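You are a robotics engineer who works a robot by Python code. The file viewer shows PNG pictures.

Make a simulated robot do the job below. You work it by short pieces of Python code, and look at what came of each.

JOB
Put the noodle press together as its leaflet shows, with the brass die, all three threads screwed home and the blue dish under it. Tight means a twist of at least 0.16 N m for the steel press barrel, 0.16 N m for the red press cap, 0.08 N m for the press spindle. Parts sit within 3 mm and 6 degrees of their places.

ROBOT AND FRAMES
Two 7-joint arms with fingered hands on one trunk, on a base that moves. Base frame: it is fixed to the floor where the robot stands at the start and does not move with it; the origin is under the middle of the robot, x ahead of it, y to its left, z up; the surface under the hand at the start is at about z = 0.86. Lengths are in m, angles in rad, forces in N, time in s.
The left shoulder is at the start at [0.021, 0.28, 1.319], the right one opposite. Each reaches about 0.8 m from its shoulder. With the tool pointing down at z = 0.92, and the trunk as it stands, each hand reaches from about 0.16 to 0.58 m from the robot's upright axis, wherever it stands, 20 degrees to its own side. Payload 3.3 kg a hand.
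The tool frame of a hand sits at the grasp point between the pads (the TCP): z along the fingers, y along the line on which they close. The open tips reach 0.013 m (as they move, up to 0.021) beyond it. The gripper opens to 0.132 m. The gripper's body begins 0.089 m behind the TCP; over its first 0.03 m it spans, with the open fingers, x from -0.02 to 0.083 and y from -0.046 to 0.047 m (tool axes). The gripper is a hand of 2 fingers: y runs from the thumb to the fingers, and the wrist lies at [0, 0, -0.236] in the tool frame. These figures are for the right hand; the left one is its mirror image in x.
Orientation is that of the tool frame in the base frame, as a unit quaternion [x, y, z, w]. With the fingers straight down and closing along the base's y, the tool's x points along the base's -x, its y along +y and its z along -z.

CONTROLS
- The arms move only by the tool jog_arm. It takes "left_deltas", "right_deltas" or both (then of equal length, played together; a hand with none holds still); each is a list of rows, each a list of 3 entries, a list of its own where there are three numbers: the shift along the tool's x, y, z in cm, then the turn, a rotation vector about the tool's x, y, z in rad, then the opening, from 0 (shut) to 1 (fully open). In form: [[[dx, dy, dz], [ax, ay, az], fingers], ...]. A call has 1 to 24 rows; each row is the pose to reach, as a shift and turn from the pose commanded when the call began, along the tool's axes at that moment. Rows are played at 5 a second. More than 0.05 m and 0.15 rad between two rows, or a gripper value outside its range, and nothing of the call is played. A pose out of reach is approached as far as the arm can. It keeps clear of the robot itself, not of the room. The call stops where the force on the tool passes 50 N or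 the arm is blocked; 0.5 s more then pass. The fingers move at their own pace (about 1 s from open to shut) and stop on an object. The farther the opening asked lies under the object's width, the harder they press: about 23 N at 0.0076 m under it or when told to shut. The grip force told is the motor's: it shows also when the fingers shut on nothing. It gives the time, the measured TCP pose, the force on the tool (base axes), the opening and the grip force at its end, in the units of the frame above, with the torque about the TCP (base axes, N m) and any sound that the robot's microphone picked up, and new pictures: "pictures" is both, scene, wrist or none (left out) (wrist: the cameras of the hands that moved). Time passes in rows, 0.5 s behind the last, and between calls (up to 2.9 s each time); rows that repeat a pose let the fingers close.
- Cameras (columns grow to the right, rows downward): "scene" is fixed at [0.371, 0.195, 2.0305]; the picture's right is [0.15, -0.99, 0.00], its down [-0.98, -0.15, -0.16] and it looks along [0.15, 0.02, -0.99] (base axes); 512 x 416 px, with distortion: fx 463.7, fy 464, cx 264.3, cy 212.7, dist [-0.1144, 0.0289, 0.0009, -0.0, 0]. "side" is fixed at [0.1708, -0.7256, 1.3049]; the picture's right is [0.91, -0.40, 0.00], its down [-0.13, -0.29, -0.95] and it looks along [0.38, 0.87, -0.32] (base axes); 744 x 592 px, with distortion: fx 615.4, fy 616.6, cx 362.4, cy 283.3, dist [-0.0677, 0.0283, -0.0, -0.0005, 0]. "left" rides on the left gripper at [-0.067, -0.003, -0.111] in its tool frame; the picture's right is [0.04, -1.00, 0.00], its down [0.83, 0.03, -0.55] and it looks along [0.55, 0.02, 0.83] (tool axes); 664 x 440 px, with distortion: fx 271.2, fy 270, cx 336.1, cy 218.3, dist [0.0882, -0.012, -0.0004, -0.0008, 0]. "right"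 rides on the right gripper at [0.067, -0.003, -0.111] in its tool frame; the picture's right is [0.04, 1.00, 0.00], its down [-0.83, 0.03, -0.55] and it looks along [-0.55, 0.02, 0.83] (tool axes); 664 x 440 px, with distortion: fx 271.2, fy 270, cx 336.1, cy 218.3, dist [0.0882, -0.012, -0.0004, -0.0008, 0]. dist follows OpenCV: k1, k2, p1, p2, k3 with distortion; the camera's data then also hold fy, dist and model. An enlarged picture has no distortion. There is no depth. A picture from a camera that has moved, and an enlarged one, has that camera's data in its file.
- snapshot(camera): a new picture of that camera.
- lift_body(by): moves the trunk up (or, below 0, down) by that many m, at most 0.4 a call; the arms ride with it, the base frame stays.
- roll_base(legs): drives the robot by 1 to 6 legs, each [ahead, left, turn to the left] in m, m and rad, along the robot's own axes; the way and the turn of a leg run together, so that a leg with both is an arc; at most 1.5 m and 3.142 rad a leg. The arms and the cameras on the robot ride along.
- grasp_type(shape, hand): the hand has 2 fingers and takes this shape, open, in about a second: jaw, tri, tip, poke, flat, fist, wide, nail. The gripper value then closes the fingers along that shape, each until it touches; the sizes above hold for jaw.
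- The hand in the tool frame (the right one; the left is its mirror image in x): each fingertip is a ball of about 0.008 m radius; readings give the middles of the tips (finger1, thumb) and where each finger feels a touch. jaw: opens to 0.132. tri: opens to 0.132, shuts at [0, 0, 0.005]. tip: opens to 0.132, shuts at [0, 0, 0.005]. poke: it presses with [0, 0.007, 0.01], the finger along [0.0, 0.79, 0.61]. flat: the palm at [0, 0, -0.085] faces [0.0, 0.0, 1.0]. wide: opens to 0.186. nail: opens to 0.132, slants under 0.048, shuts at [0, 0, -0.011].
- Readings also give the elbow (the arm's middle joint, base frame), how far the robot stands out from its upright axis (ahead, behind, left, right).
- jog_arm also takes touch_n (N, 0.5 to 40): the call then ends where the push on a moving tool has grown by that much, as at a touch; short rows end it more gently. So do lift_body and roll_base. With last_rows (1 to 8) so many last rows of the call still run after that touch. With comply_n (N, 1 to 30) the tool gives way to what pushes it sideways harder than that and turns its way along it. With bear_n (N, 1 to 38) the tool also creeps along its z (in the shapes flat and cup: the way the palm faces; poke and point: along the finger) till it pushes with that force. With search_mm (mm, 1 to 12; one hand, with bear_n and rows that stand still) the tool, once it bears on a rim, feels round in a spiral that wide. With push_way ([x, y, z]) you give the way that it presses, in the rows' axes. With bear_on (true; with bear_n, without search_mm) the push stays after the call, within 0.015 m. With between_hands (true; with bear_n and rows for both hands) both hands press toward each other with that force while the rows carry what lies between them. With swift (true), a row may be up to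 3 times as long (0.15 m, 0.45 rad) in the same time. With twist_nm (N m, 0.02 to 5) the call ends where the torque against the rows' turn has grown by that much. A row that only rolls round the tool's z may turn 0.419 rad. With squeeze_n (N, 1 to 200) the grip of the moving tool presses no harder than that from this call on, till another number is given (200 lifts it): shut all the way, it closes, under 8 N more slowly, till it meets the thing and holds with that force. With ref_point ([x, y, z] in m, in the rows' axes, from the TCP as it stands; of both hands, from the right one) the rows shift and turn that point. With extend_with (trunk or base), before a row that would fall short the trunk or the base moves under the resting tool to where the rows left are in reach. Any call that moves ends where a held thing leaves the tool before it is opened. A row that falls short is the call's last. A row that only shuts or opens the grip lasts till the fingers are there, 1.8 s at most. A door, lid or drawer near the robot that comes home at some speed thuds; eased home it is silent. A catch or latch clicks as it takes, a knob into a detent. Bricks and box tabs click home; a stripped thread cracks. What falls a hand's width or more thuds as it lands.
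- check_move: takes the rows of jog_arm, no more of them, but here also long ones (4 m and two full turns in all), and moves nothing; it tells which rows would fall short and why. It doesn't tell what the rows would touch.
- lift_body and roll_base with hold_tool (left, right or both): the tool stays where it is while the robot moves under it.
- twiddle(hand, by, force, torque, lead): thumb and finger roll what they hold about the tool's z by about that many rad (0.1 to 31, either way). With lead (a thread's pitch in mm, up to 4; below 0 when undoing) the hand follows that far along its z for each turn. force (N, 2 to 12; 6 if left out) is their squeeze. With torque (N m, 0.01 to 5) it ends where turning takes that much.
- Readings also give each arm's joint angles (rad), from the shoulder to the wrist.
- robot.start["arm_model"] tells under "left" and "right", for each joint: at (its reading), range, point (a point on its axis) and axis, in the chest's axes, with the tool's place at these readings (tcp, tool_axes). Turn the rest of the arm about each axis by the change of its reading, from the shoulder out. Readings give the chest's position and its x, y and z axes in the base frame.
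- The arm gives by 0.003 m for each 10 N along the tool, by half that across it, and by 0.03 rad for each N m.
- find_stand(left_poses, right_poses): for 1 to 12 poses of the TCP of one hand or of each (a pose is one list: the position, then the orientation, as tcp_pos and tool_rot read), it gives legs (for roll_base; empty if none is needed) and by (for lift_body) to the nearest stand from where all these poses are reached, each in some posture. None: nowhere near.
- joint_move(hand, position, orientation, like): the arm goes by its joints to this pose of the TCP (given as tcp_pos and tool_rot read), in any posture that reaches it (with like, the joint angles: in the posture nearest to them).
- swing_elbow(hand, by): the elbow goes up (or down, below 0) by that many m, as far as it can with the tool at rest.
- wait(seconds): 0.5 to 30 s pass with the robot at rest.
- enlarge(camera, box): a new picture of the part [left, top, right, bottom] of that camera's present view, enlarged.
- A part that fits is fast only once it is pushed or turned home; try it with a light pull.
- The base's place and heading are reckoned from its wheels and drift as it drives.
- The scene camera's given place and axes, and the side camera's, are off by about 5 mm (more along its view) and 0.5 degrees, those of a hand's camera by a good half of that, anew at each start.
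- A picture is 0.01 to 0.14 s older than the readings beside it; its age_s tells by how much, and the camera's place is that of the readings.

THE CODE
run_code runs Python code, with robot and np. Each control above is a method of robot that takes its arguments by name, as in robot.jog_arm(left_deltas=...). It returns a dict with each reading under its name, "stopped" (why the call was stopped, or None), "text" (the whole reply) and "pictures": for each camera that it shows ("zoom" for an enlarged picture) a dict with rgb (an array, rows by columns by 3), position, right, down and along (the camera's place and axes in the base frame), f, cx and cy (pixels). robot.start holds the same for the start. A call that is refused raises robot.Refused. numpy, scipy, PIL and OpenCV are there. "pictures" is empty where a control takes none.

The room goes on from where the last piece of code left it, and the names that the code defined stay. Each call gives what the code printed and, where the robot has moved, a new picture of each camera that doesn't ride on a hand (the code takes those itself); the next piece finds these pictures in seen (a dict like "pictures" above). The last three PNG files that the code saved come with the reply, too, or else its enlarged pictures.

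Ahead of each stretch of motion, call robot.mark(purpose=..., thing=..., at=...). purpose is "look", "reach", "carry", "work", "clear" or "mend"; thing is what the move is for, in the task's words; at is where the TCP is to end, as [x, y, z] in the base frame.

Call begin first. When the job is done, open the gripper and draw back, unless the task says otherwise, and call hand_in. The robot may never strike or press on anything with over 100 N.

Request:
begin()

```text
The code runs in /workdir/runs/start0.
clock: 0.0
left_tcp_pos: [0.2556, 0.1221, 1.1657]
left_tool_rot: [0.0, 1.0, 0.001, -0.001]
left_force: [-0.4, -0.7, 1.3]
left_torque: [-0.02, 0.02, 0.0]
left_width: 0.1316
left_gripper_force: 0.0
left_shape: jaw
left_fingertips: [[-0.0001, 0.0742, 0.0046], [0.0001, -0.0747, 0.0052]]
left_joint angles: [2.176, 0.276, -1.536, 2.215, -1.356, 0.574, -1.127]
left_elbow: [0.2578, 0.3317, 1.4819]
right_tcp_pos: [0.3932, -0.1128, 1.1567]
right_tool_rot: [-0.001, 1.0, -0.001, -0.001]
right_force: [-0.2, -0.3, -0.4]
right_torque: [0.01, 0.02, 0.01]
right_width: 0.1317
right_gripper_force: 0.1
right_shape: jaw
right_fingertips: [[0.0001, 0.0734, 0.0046], [0.0004, -0.0736, 0.0049]]
right_joint angles: [2.206, 0.105, -1.955, 1.555, -1.276, 0.628, 1.422]
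right_elbow: [0.2636, -0.2877, 1.4829]
trunk travel left (down, up): [-0.6, 0.161]
robot x, y, heading: [-0.0024, 0.001, -0.004]
stands out: [0.437, 0.28, 0.393, 0.347]
chest position: [0.0063, 0.0001, 1.3189]
chest axes: [[1.0, 0.0, -0.0085], [0.0, 1.0, -0.0002], [0.0085, 0.0002, 1.0]]
at 0 s; pictures: scene, side
```

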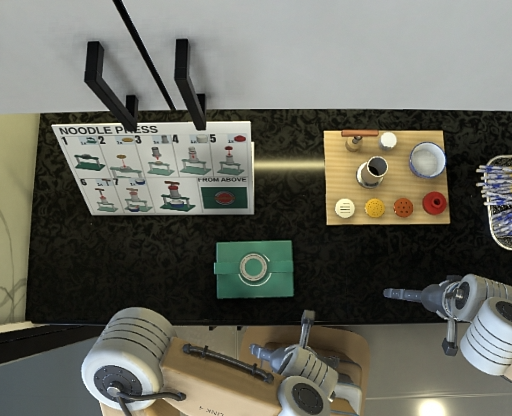

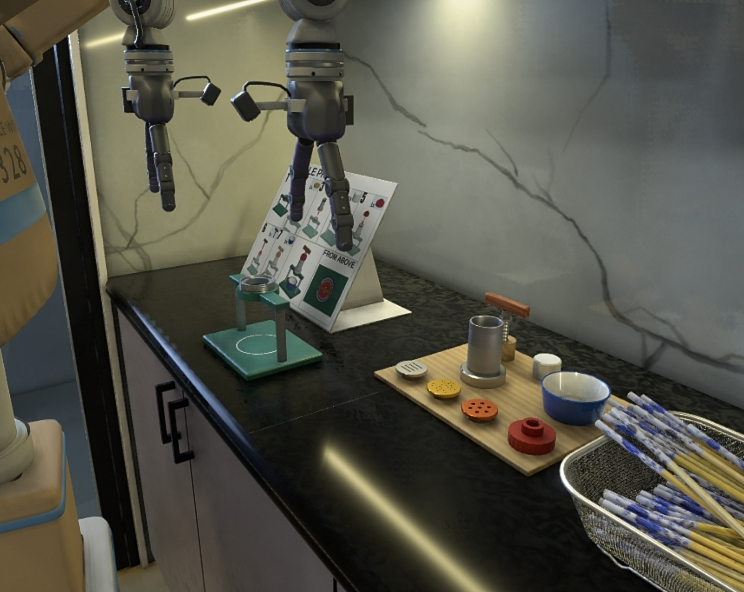

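```python
from PIL import Image
import cv2
def save(p,name):
    Image.fromarray(p['rgb']).save(name)
r=robot.enlarge(camera='scene',box=[45,115,155,220]); save(r['pictures']['zoom'],'l1.png'); print(r['text'])
r=robot.enlarge(camera='scene',box=[145,115,260,220]); save(r['pictures']['zoom'],'l2.png')
r=robot.enlarge(camera='scene',box=[320,120,460,230]); save(r['pictures']['zoom'],'l3.png')
print(robot.start.keys())
print(robot.start['arm_model'])
```

```text
3.85 times; it has an f, cx and cy of its own
dict_keys(['stopped', 'text', 'clock', 'left_tcp_pos', 'left_tool_rot', 'left_force', 'left_torque', 'left_width', 'left_gripper_force', 'left_shape', 'left_fingertips', 'left_joint angles', 'left_elbow', 'right_tcp_pos', 'right_tool_rot', 'right_force', 'right_torque', 'right_width', 'right_gripper_force', 'right_shape', 'right_fingertips', 'right_joint angles', 'right_elbow', 'trunk travel left (down, up)', 'robot x, y, heading', 'stands out', 'chest position', 'chest axes', 'pictures', 'arm_model'])
{'left': {'at': [2.17608, 0.27559, -1.53519, 2.21465, -1.3556, 0.57369, -1.12818], 'range': [[-1.15192, 2.96706], [-0.40143, 2.56563], [-2.56563, 2.56563], [0.03491, 2.51327], [-1.46608, 1.46608], [-2.00713, 2.00713], [-3.00197, 3.00197]], 'point': [[0.0153, 0.2139, 0.001], [0.0153, 0.28, 0.001], [0.0843, 0.3037, 0.0491], [0.2509, 0.332, 0.1665], [0.2105, 0.1371, 0.1459], [0.2459, 0.1207, 0.0868], [0.2465, 0.1207, 0.0318]], 'axis': [[0.0, -1.0, -0.0002], [-0.5719, -0.0002, 0.8203], [-0.7894, -0.2721, -0.5504], [0.5795, -0.0341, -0.8143], [-0.753, 0.3597, -0.551], [0.4282, 0.9037, 0.0047], [-0.0109, 0.0, 0.9999]], 'slides': [False, False, False, False, False, False, False], 'tcp': [0.2484, 0.1207, -0.1495], 'tool_axes': [[-0.9999, 0.0, -0.0109], [0.0, 1.0, 0.0], [0.0109,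 0.0, -0.9999]]}, 'right': {'at': [2.20645, 0.10542, -1.95459, 1.55526, -1.27496, 0.62884, 1.42192], 'range': [[-1.15192, 2.96706], [-0.40143, 2.56563], [-2.56563, 2.56563], [0.03491, 2.51327], [-1.46608, 1.46608], [-2.00713, 2.00713], [-3.00197, 3.00197]], 'point': [[0.0153, -0.2144, 0.0009], [0.0153, -0.2805, 0.0009], [0.085, -0.2897, 0.0527], [0.2562, -0.2851, 0.1668], [0.3409, -0.1062, 0.1376], [0.3827, -0.1124, 0.0808], [0.3833, -0.1125, 0.0258]], 'axis': [[0.0, -1.0, -0.0002], [0.5966, 0.0002, -0.8025], [0.7981, -0.1054, 0.5933], [-0.5216, 0.3723, 0.7677], [0.7933, -0.1197, 0.597], [0.1485, 0.9889, 0.001], [0.011, -0.0006, -0.9999]], 'slides': [False, False, False, False, False, False, False], 'tcp': [0.3853, -0.1126, -0.1555], 'tool_axes': [[-0.9999, 0.0001, -0.011], [0.0001, 1.0, -0.0006], [0.011, -0.0006, -0.9999]]}}
at 0 s; pictures: l1.png, l2.png, l3.png
```

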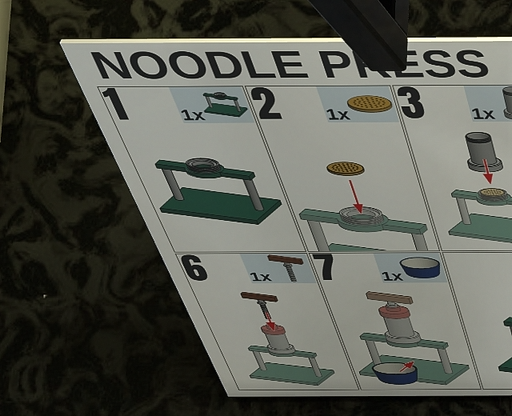

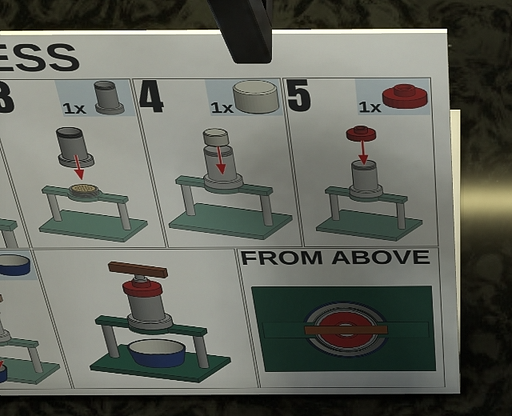

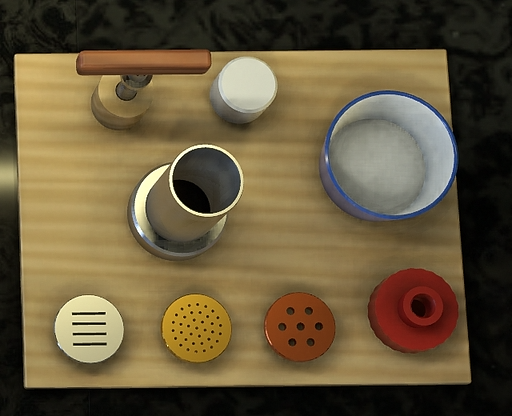

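```python
def z(cam,box,name):
    r=robot.enlarge(camera=cam,box=box); p=r['pictures']['zoom']; 
    im=Image.fromarray(p['rgb']); 
    if im.size[0]<700: im=im.resize((im.size[0]*2,im.size[1]*2),Image.LANCZOS)
    im.save(name); print(name,r['text'],p['rgb'].shape,{k:v for k,v in p.items() if k!='rgb'}); return p
a=z('scene',[95,130,180,180],'a.png')
b=z('scene',[175,130,255,180],'b.png')
c=z('scene',[80,170,165,220],'c.png')
```

```text
a.png 5.83 times; it has an f, cx and cy of its own (416, 512, 3) {'position': array([0.371 , 0.195 , 2.0305]), 'right': array([ 0.1518, -0.9884,  0.    ]), 'down': array([-0.9764, -0.1499, -0.1552]), 'along': array([ 0.1534,  0.0236, -0.9879]), 'f': 2701.5, 'cx': 1005.3, 'cy': 549.3, 'age_s': 0.039}
b.png 6.34 times; it has an f, cx and cy of its own (416, 512, 3) {'position': array([0.371 , 0.195 , 2.0305]), 'right': array([ 0.1518, -0.9884,  0.    ]), 'down': array([-0.9764, -0.1499, -0.1552]), 'along': array([ 0.1534,  0.0236, -0.9879]), 'f': 2941.4, 'cx': 570.9, 'cy': 576.2, 'age_s': 0.039}
c.png 5.81 times; it has an f, cx and cy of its own (416, 512, 3) {'position': array([0.371 , 0.195 , 2.0305]), 'right': array([ 0.1518, -0.9884,  0.    ]), 'down': array([-0.9764, -0.1499, -0.1552]), 'along': array([ 0.1534,  0.0236, -0.9879]), 'f': 2696.1, 'cx': 1092.3, 'cy': 313.1, 'age_s': 0.039}
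at 0 s; pictures: a.png, b.png, c.png
```

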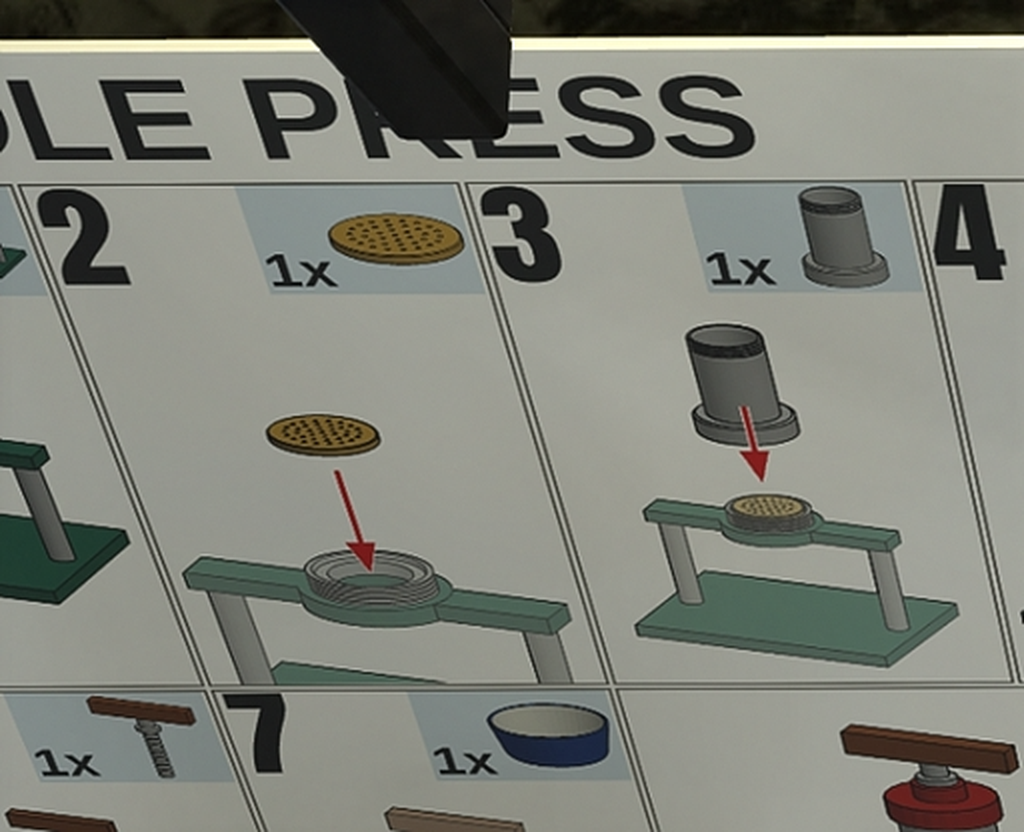

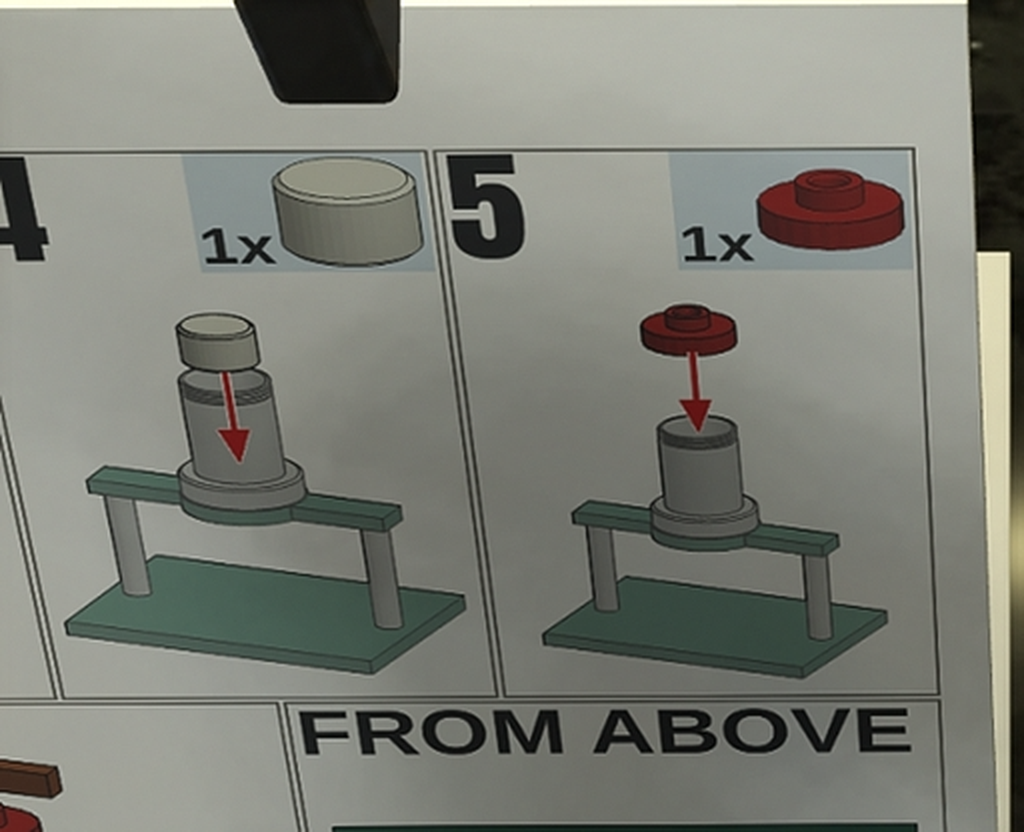

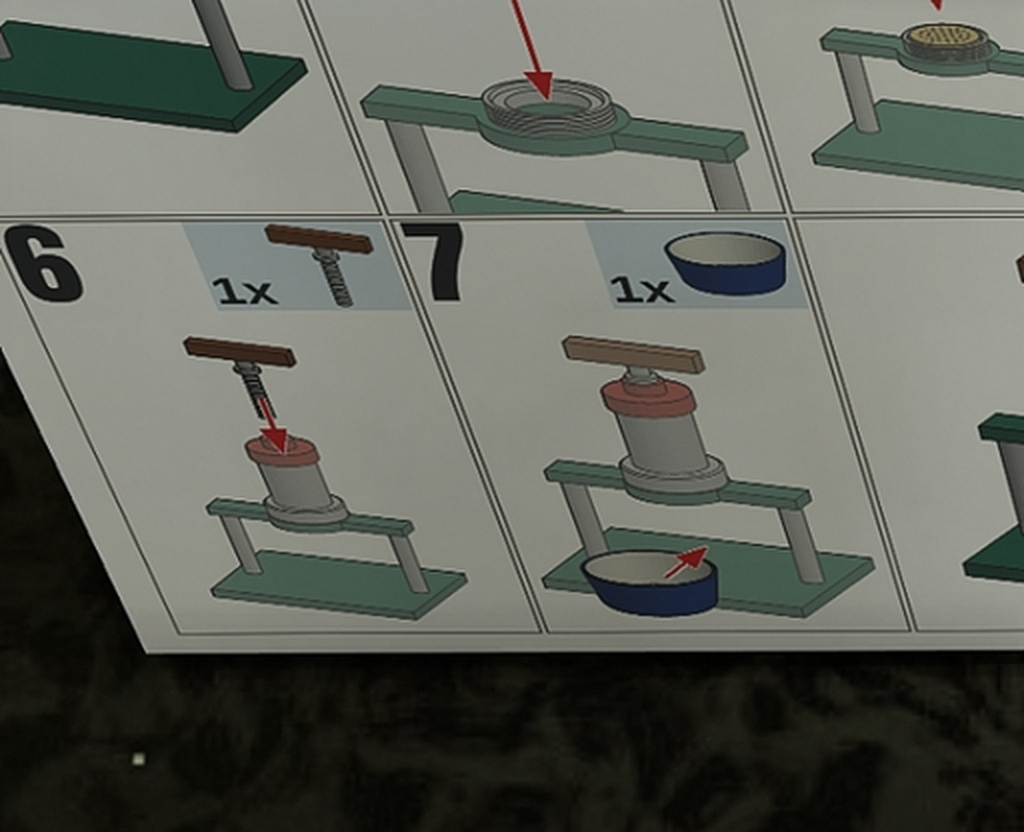

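```python
s1=z('side',[195,260,335,385],'a.png')
s2=z('side',[440,280,570,400],'b.png')
s3=z('side',[385,345,565,470],'c.png')
```

```text
a.png 4.70 times; it has an f, cx and cy of its own (590, 744, 3) {'position': array([ 0.1708, -0.7256,  1.3049]), 'right': array([ 0.9145, -0.4047,  0.    ]), 'down': array([-0.1275, -0.2881, -0.9491]), 'along': array([ 0.3841,  0.8679, -0.3151]), 'f': 2892.3, 'cx': 832.0, 'cy': 109.8, 'age_s': 0.022}
b.png 4.88 times; it has an f, cx and cy of its own (590, 744, 3) {'position': array([ 0.1708, -0.7256,  1.3049]), 'right': array([ 0.9145, -0.4047,  0.    ]), 'down': array([-0.1275, -0.2881, -0.9491]), 'along': array([ 0.3841,  0.8679, -0.3151]), 'f': 3002.5, 'cx': -329.3, 'cy': 16.0, 'age_s': 0.022}
c.png 4.07 times; it has an f, cx and cy of its own (590, 744, 3) {'position': array([ 0.1708, -0.7256,  1.3049]), 'right': array([ 0.9145, -0.4047,  0.    ]), 'down': array([-0.1275, -0.2881, -0.9491]), 'along': array([ 0.3841,  0.8679, -0.3151]), 'f': 2505.2, 'cx': -92.1, 'cy': -214.7, 'age_s': 0.022}
at 0 s; pictures: a.png, b.png, c.png
```

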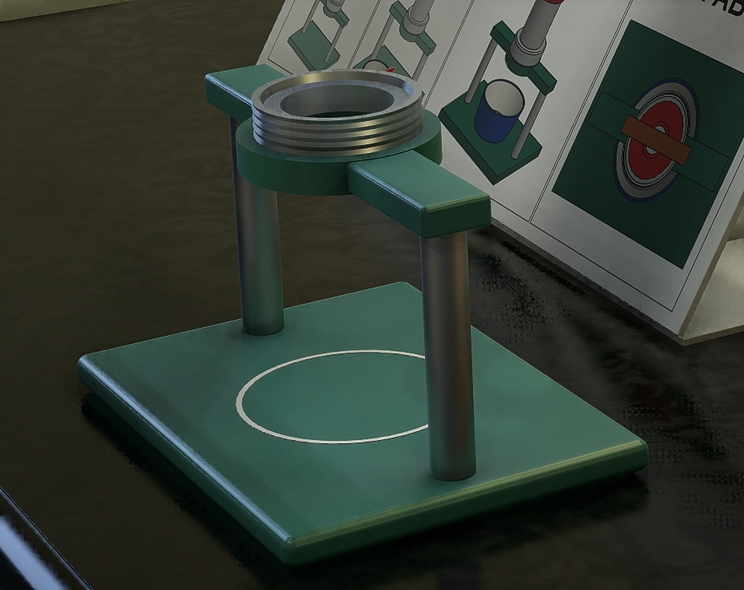

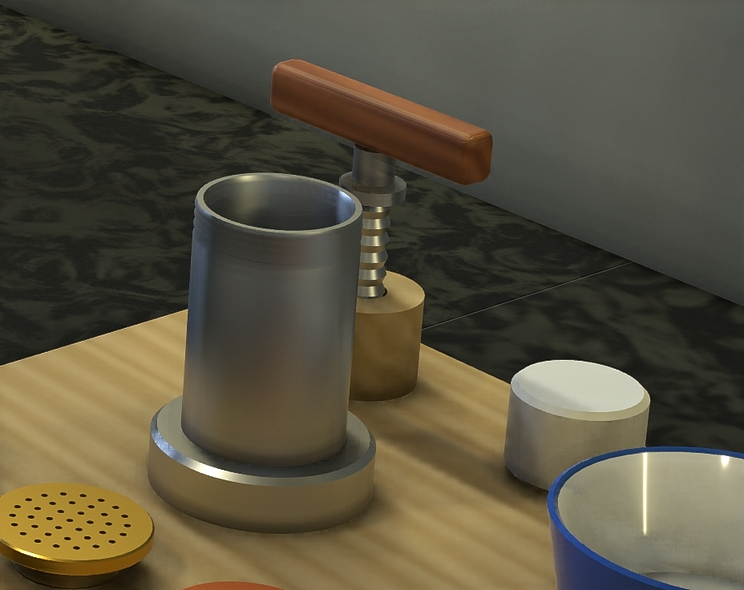

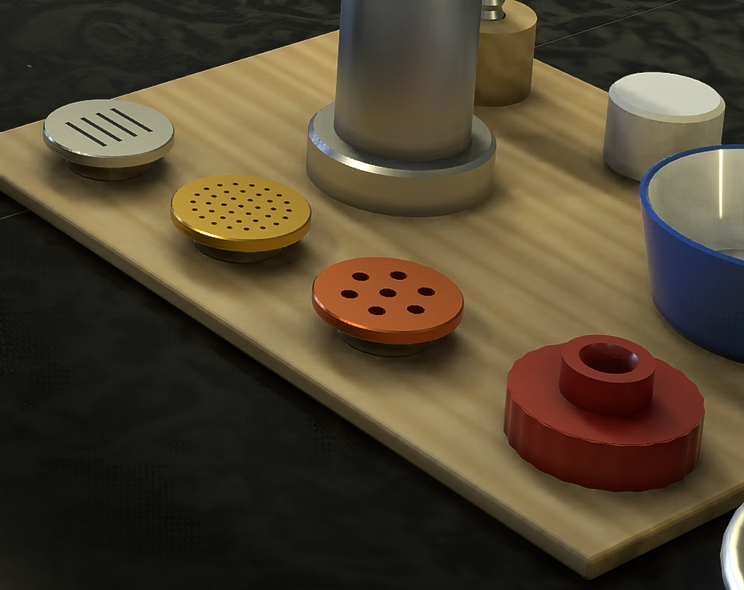

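```python
t1=z('scene',[205,232,305,305],'a.png')
t2=z('scene',[330,120,415,190],'b.png')
t3=z('scene',[395,135,460,222],'c.png')
```

```text
a.png 5.09 times; it has an f, cx and cy of its own (416, 512, 3) {'position': array([0.371 , 0.195 , 2.0305]), 'right': array([ 0.1518, -0.9884,  0.    ]), 'down': array([-0.9764, -0.1499, -0.1552]), 'along': array([ 0.1534,  0.0236, -0.9879]), 'f': 2361.4, 'cx': 303.7, 'cy': -77.4, 'age_s': 0.039}
b.png 5.82 times; it has an f, cx and cy of its own (416, 512, 3) {'position': array([0.371 , 0.195 , 2.0305]), 'right': array([ 0.1518, -0.9884,  0.    ]), 'down': array([-0.9764, -0.1499, -0.1552]), 'along': array([ 0.1534,  0.0236, -0.9879]), 'f': 2697.5, 'cx': -381.5, 'cy': 548.2, 'age_s': 0.039}
c.png 4.67 times; it has an f, cx and cy of its own (416, 512, 3) {'position': array([0.371 , 0.195 , 2.0305]), 'right': array([ 0.1518, -0.9884,  0.    ]), 'down': array([-0.9764, -0.1499, -0.1552]), 'along': array([ 0.1534,  0.0236, -0.9879]), 'f': 2166.6, 'cx': -520.5, 'cy': 372.1, 'age_s': 0.039}
at 0 s; pictures: a.png, b.png, c.png
```

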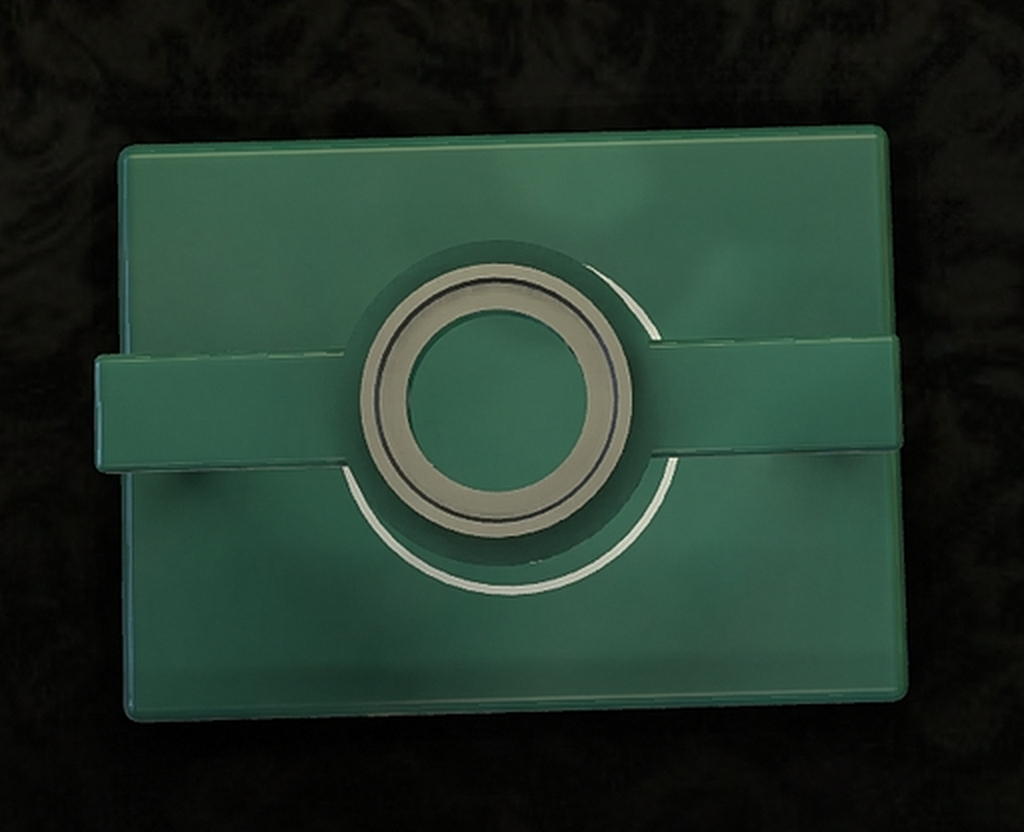

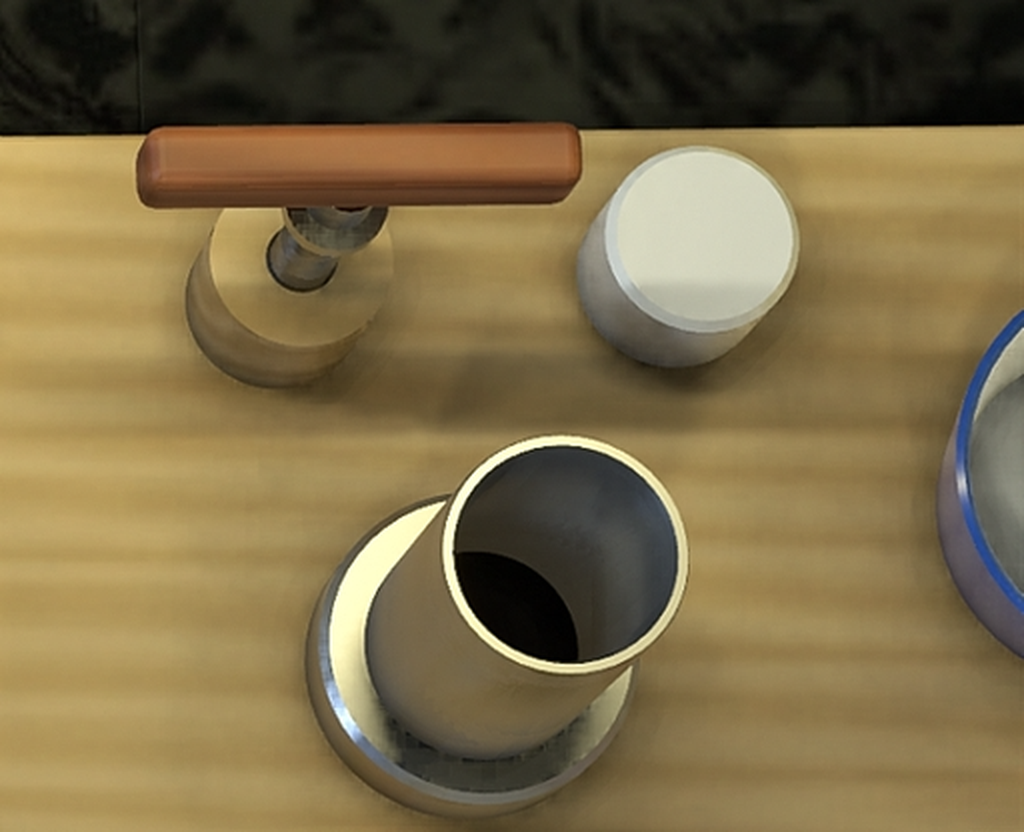

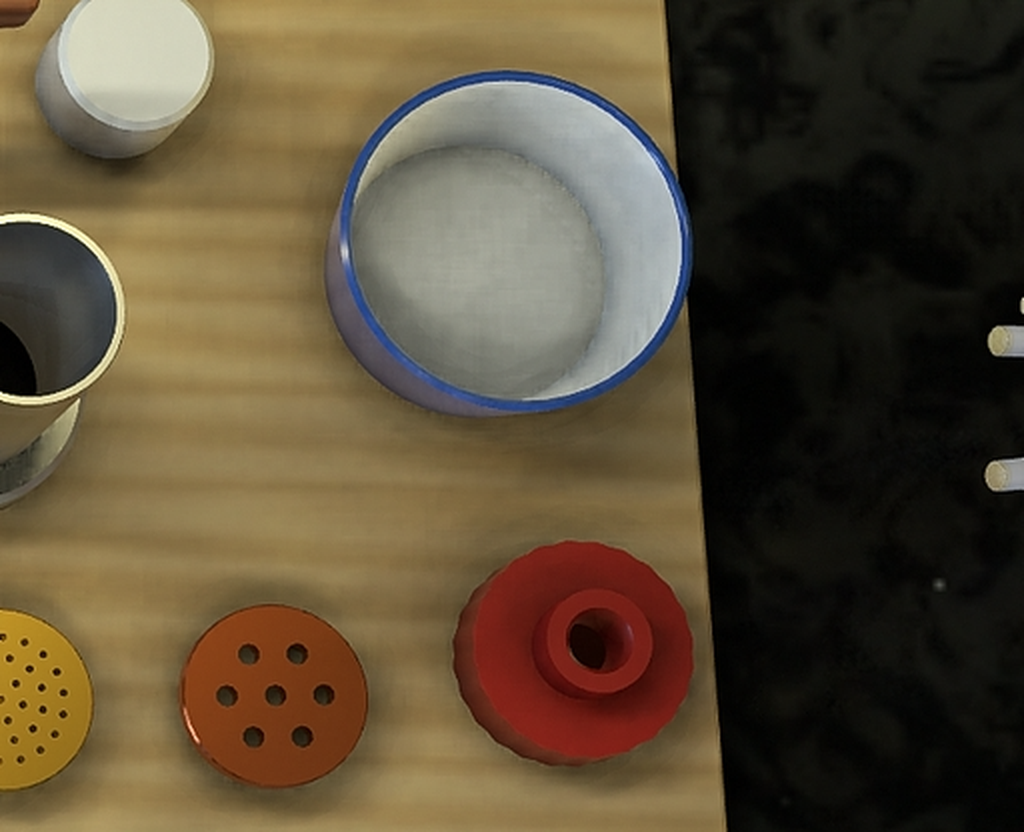

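```python
t4=z('scene',[328,185,398,230],'a.png')
s4=z('side',[500,345,625,465],'b.png')
s5=z('side',[130,150,370,270],'c.png')
```

```text
a.png 7.19 times; it has an f, cx and cy of its own (416, 512, 3) {'position': array([0.371 , 0.195 , 2.0305]), 'right': array([ 0.1518, -0.9884,  0.    ]), 'down': array([-0.9764, -0.1499, -0.1552]), 'along': array([ 0.1534,  0.0236, -0.9879]), 'f': 3332.4, 'cx': -458.7, 'cy': 245.7, 'age_s': 0.039}
b.png 4.81 times; it has an f, cx and cy of its own (590, 744, 3) {'position': array([ 0.1708, -0.7256,  1.3049]), 'right': array([ 0.9145, -0.4047,  0.    ]), 'down': array([-0.1275, -0.2881, -0.9491]), 'along': array([ 0.3841,  0.8679, -0.3151]), 'f': 2960.0, 'cx': -603.3, 'cy': -297.5, 'age_s': 0.022}
c.png 3.06 times; it has an f, cx and cy of its own (590, 744, 3) {'position': array([ 0.1708, -0.7256,  1.3049]), 'right': array([ 0.9145, -0.4047,  0.    ]), 'down': array([-0.1275, -0.2881, -0.9491]), 'along': array([ 0.3841,  0.8679, -0.3151]), 'f': 1886.1, 'cx': 720.5, 'cy': 521.6, 'age_s': 0.022}
at 0 s; pictures: a.png, b.png, c.png
```

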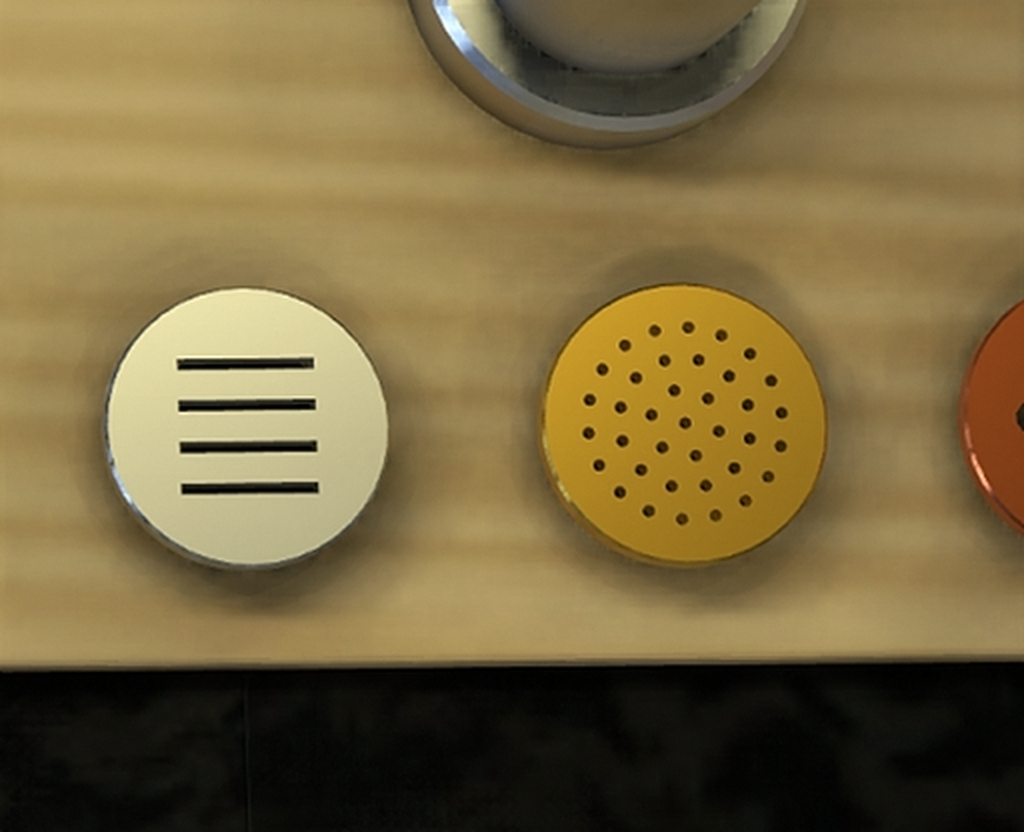

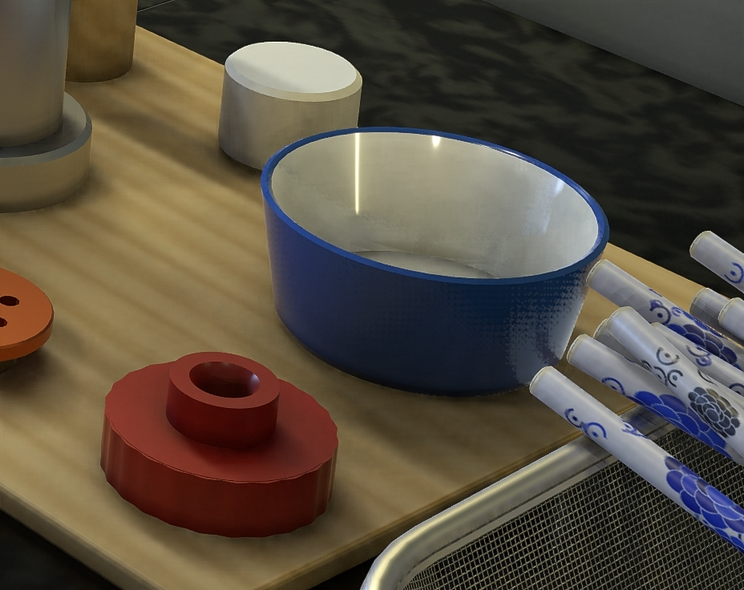

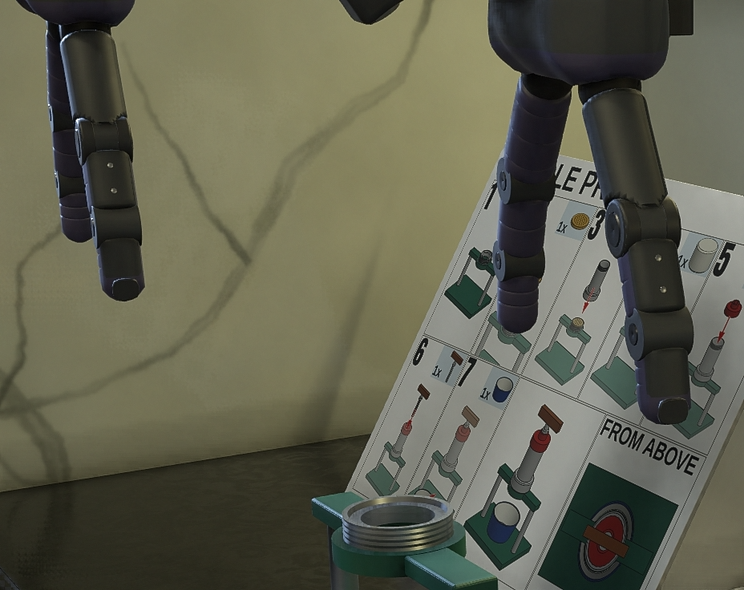

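```python
from scipy.spatial.transform import Rotation as Rot
def ray(p,u,v,s=1):
    u=(u+0.5)/s-0.5; v=(v+0.5)/s-0.5
    d=p['along']+p['right']*(u-p['cx'])/p['f']+p['down']*(v-p['cy'])/p['f']
    return np.array(p['position']),d/np.linalg.norm(d)
def tri(*rays):
    A=np.zeros((3,3));b=np.zeros(3)
    for o,d in rays:
        M=np.eye(3)-np.outer(d,d);A+=M;b+=M@o
    x=np.linalg.solve(A,b)
    return x,[round(float(np.linalg.norm((np.eye(3)-np.outer(d,d))@(x-o)))*1000,2) for o,d in rays]
def onz(r,z):
    o,d=r; return o+d*(z-o[2])/d[2]
def proj(p,X,s=1):
    q=np.array(X)-p['position']; zz=q@p['along']
    return np.array([(p['cx']+p['f']*(q@p['right'])/zz+.5)*s-.5,(p['cy']+p['f']*(q@p['down'])/zz+.5)*s-.5])
np.set_printoptions(precision=4,suppress=True)
P={}
P['ring']=tri(ray(t1,496,400,2),ray(s1,337,95))
P['circle']=tri(ray(t1,509,421,2),ray(s1,352,396))
P['die']=tri(ray(t4,685,423,2),ray(s3,241,208))
P['copper']=tri(ray(t3,275,695,2),ray(s3,388,293))
P['steeldie']=tri(ray(t4,247,425,2),ray(s3,109,127))
P['barreltop']=tri(ray(t2,566,554,2),ray(s2,279,203))
P['piston']=tri(ray(t2,705,234,2),ray(s2,580,386))
P['cap']=tri(ray(t3,600,641,2),ray(s3,608,359))
P['dish']=tri(ray(t3,517,241,2),ray(s4,435,205))
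P['holder']=tri(ray(t2,301,257,2),ray(s2,370,293))
P['handle']=tri(ray(t2,363,155,2),ray(s2,385,100))
P['cornerFR']=tri(ray(t1,903,694,2),ray(s1,290,543))
P['cornerBR']=tri(ray(t1,884,130,2),ray(s1,646,443))
P['cornerFL']=tri(ray(t1,127,716,2),ray(s1,81,358))
P['cornerBL']=tri(ray(t1,123,150,2),ray(s1,408,283))
P['beamFR']=tri(ray(t1,900,447,2),ray(s1,422,210))
for k,v in P.items(): print(k,v)
# fingertips
for h in ['left','right']:
    R=Rot.from_quat(robot.start[h+'_tool_rot']).as_matrix()
    for ft in robot.start[h+'_fingertips']:
        X=np.array(robot.start[h+'_tcp_pos'])+R@np.array(ft); print(h,X,proj(s5,X))
f1=z('scene',[375,265,455,325],'a.png')
f2=z('scene',[240,320,320,385],'b.png')
for h,f in [('right',f1),('left',f2)]:
    R=Rot.from_quat(robot.start[h+'_tool_rot']).as_matrix()
    for ft in robot.start[h+'_fingertips']:
        X=np.array(robot.start[h+'_tcp_pos'])+R@np.array(ft); print(h,X,proj(f,X,2))
```

```text
ring (array([0.4049, 0.226 , 0.9902]), [2.6, 2.6])
circle (array([0.4042, 0.2255, 0.8756]), [2.78, 2.78])
die (array([ 0.6007, -0.0504,  0.8858]), [2.53, 2.53])
copper (array([ 0.6132, -0.1225,  0.8868]), [2.37, 2.37])
steeldie (array([0.5886, 0.0249, 0.8859]), [2.66, 2.66])
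barreltop (array([ 0.6847, -0.0277,  0.9652]), [3.19, 3.19])
piston (array([ 0.7787, -0.0622,  0.9015]), [3.9, 3.9])
cap (array([ 0.6378, -0.2021,  0.9002]), [2.47, 2.47])
dish (array([ 0.7393, -0.1658,  0.9114]), [2.87, 2.87])
holder (array([0.761 , 0.0232, 0.9016]), [2.96, 2.96])
handle (array([0.7609, 0.0238, 0.97  ]), [2.68, 2.68])
cornerFR (array([0.3549, 0.1213, 0.8747]), [1.94, 1.94])
cornerBR (array([0.4882, 0.1458, 0.8751]), [2.81, 2.81])
cornerFL (array([0.3208, 0.3054, 0.8735]), [2.44, 2.44])
cornerBL (array([0.4549, 0.3295, 0.8735]), [2.98, 2.98])
beamFR (array([0.4088, 0.1364, 0.9771]), [2.46, 2.46])
left [0.2557 0.1963 1.1612] [ 85.7884 220.6697]
left [0.2555 0.0474 1.1604] [127.732  279.0658]
right [ 0.3929 -0.0394  1.152 ] [527.6361 312.4311]
right [ 0.3929 -0.1864  1.1519] [673.2589 400.8851]
a.png 6.08 times; it has an f, cx and cy of its own (416, 512, 3) {'position': array([0.371 , 0.195 , 2.0305]), 'right': array([ 0.1518, -0.9884,  0.    ]), 'down': array([-0.9764, -0.1499, -0.1552]), 'along': array([ 0.1534,  0.0236, -0.9879]), 'f': 2820.8, 'cx': -678.4, 'cy': -302.2, 'age_s': 0.039}
b.png 6.18 times; it has an f, cx and cy of its own (416, 512, 3) {'position': array([0.371 , 0.195 , 2.0305]), 'right': array([ 0.1518, -0.9884,  0.    ]), 'down': array([-0.9764, -0.1499, -0.1552]), 'along': array([ 0.1534,  0.0236, -0.9879]), 'f': 2867.9, 'cx': 157.1, 'cy': -666.8, 'age_s': 0.039}
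right [ 0.3929 -0.0394  1.152 ] [175.2019 373.9713]
right [ 0.3929 -0.1864  1.1519] [1131.9605  522.1153]
left [0.2557 0.1963 1.1612] [186.5067 353.3818]
left [0.2555 0.0474 1.1604] [1192.7218  513.7232]
at 0 s; pictures: a.png, b.png
```

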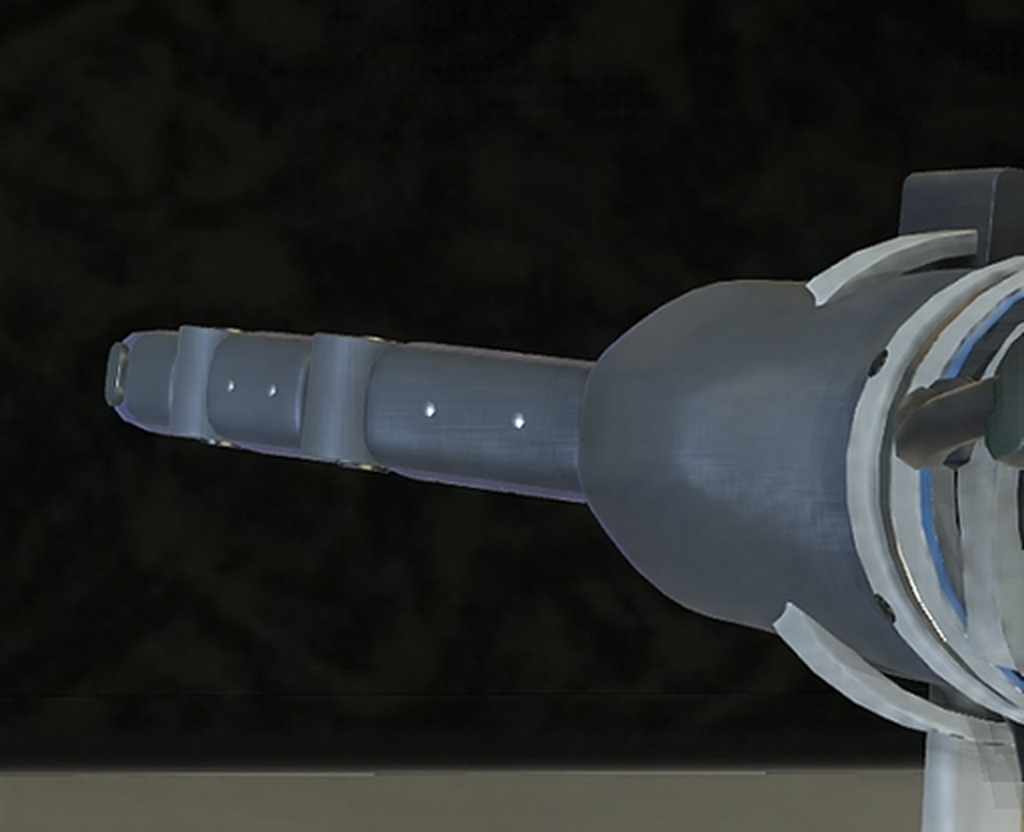

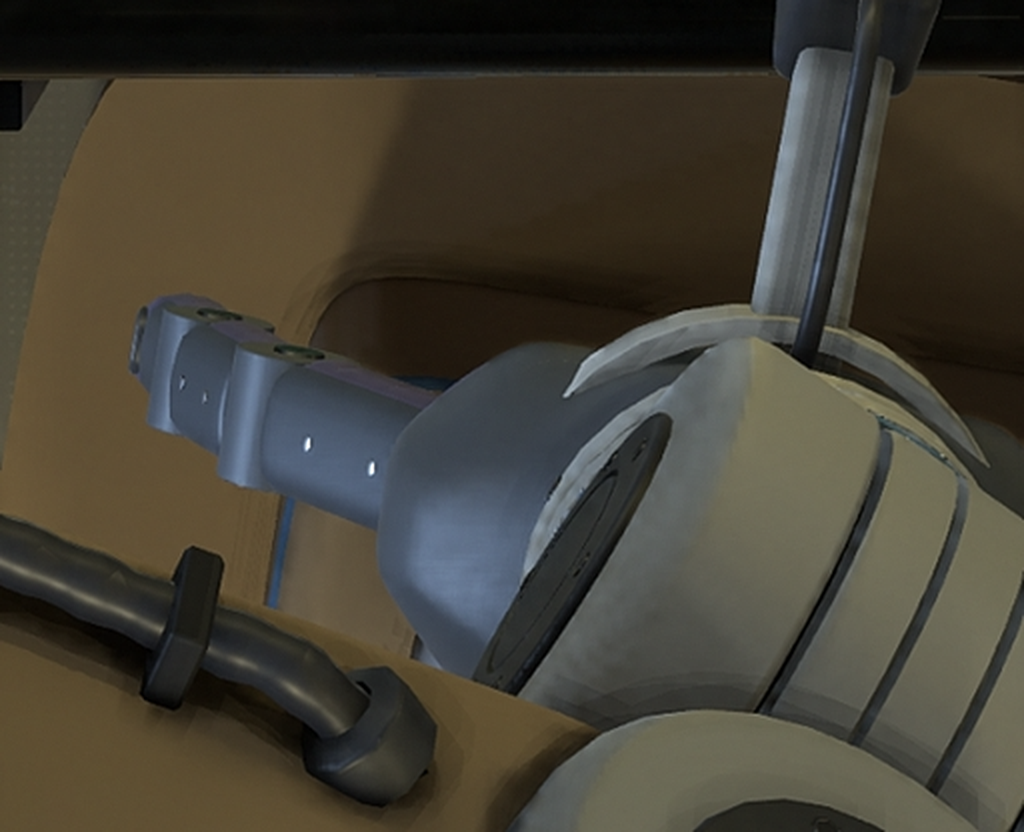

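```python
r=robot.snapshot(camera='left'); L0=r['pictures']['left']; save(L0,'a.png'); print({k:v for k,v in L0.items() if k!='rgb'})
r=robot.snapshot(camera='right'); R0=r['pictures']['right']; save(R0,'b.png'); print({k:v for k,v in R0.items() if k!='rgb'})
print(r['text'])
```

```text
{'position': array([0.3227, 0.1183, 1.2751]), 'right': array([-0.0402, -0.9992,  0.0004]), 'down': array([-0.8319,  0.0336,  0.5538]), 'along': array([-0.5533,  0.0219, -0.8327]), 'f': 271.2, 'cx': 336.1, 'cy': 218.3, 'fy': 270.0, 'dist': array([ 0.0882, -0.012 , -0.0004, -0.0008,  0.    ]), 'model': 'radial', 'age_s': 0.034}
{'position': array([ 0.3263, -0.1158,  1.2694]), 'right': array([-0.0419,  0.9992,  0.    ]), 'down': array([0.8328, 0.0348, 0.5525]), 'along': array([ 0.5521,  0.0232, -0.8335]), 'f': 271.2, 'cx': 336.1, 'cy': 218.3, 'fy': 270.0, 'dist': array([ 0.0882, -0.012 , -0.0004, -0.0008,  0.    ]), 'model': 'radial', 'age_s': 0.037}
taken
at 0 s; pictures: a.png, b.png
```

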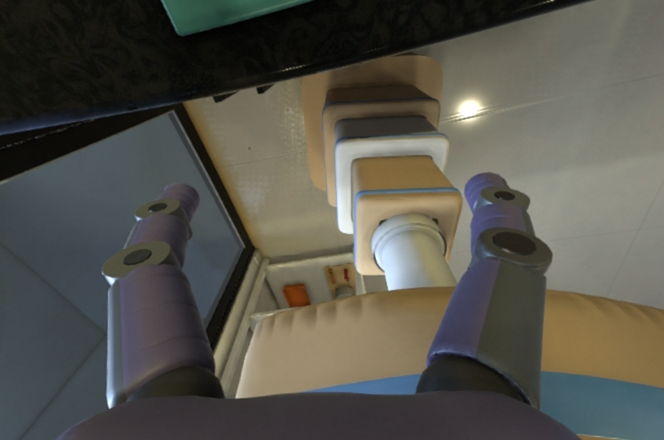

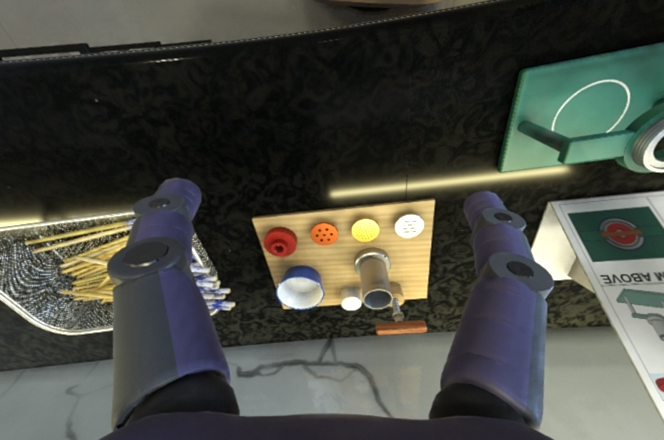

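```python
g1=z('scene',[195,300,395,416],'a.png')
g2=z('side',[0,330,300,592],'b.png')
g3=z('left',[180,0,480,200],'c.png')
def qdown(yaw):
    return (Rot.from_euler('z',yaw)*Rot.from_quat([0,1,0,0])).as_quat()
poses=[[0.7787,-0.0622,0.89],[0.761,0.0235,0.965],[0.761,0.0235,1.06],[0.6007,-0.0504,0.885],[0.6378,-0.2021,0.885],[0.6847,-0.0277,0.95],[0.4049,0.226,1.0],[0.4049,0.226,1.19]]
r=robot.find_stand(right_poses=[p+list(qdown(0.18)) for p in poses]); print(r['text'])
r=robot.find_stand(left_poses=[p+list(qdown(0.18)) for p in poses]); print(r['text'])
```

```text
a.png 2.49 times; it has an f, cx and cy of its own (416, 512, 3) {'position': array([0.371 , 0.195 , 2.0305]), 'right': array([ 0.1518, -0.9884,  0.    ]), 'down': array([-0.9764, -0.1499, -0.1552]), 'along': array([ 0.1534,  0.0236, -0.9879]), 'f': 1154.3, 'cx': 176.6, 'cy': -156.9, 'age_s': 0.039}
b.png 2.18 times; it has an f, cx and cy of its own (590, 744, 3) {'position': array([ 0.1708, -0.7256,  1.3049]), 'right': array([ 0.9145, -0.4047,  0.    ]), 'down': array([-0.1275, -0.2881, -0.9491]), 'along': array([ 0.3841,  0.8679, -0.3151]), 'f': 1338.6, 'cx': 846.3, 'cy': -101.7, 'age_s': 0.022}
c.png 2.27 times; it has an f, cx and cy of its own (441, 664, 3) {'position': array([0.3227, 0.1183, 1.2751]), 'right': array([-0.0402, -0.9992,  0.0004]), 'down': array([-0.8319,  0.0336,  0.5538]), 'along': array([-0.5533,  0.0219, -0.8327]), 'f': 615.5, 'cx': 344.4, 'cy': 477.5, 'age_s': 0.034}
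legs: [[0.0, 0.0, 1.571]]
by: -0.1
legs: [[0.0, -0.15, 0.0], [0.0, 0.0, -1.047]]
by: -0.1
at 0 s; pictures: scene, side, a.png, b.png, c.png
```

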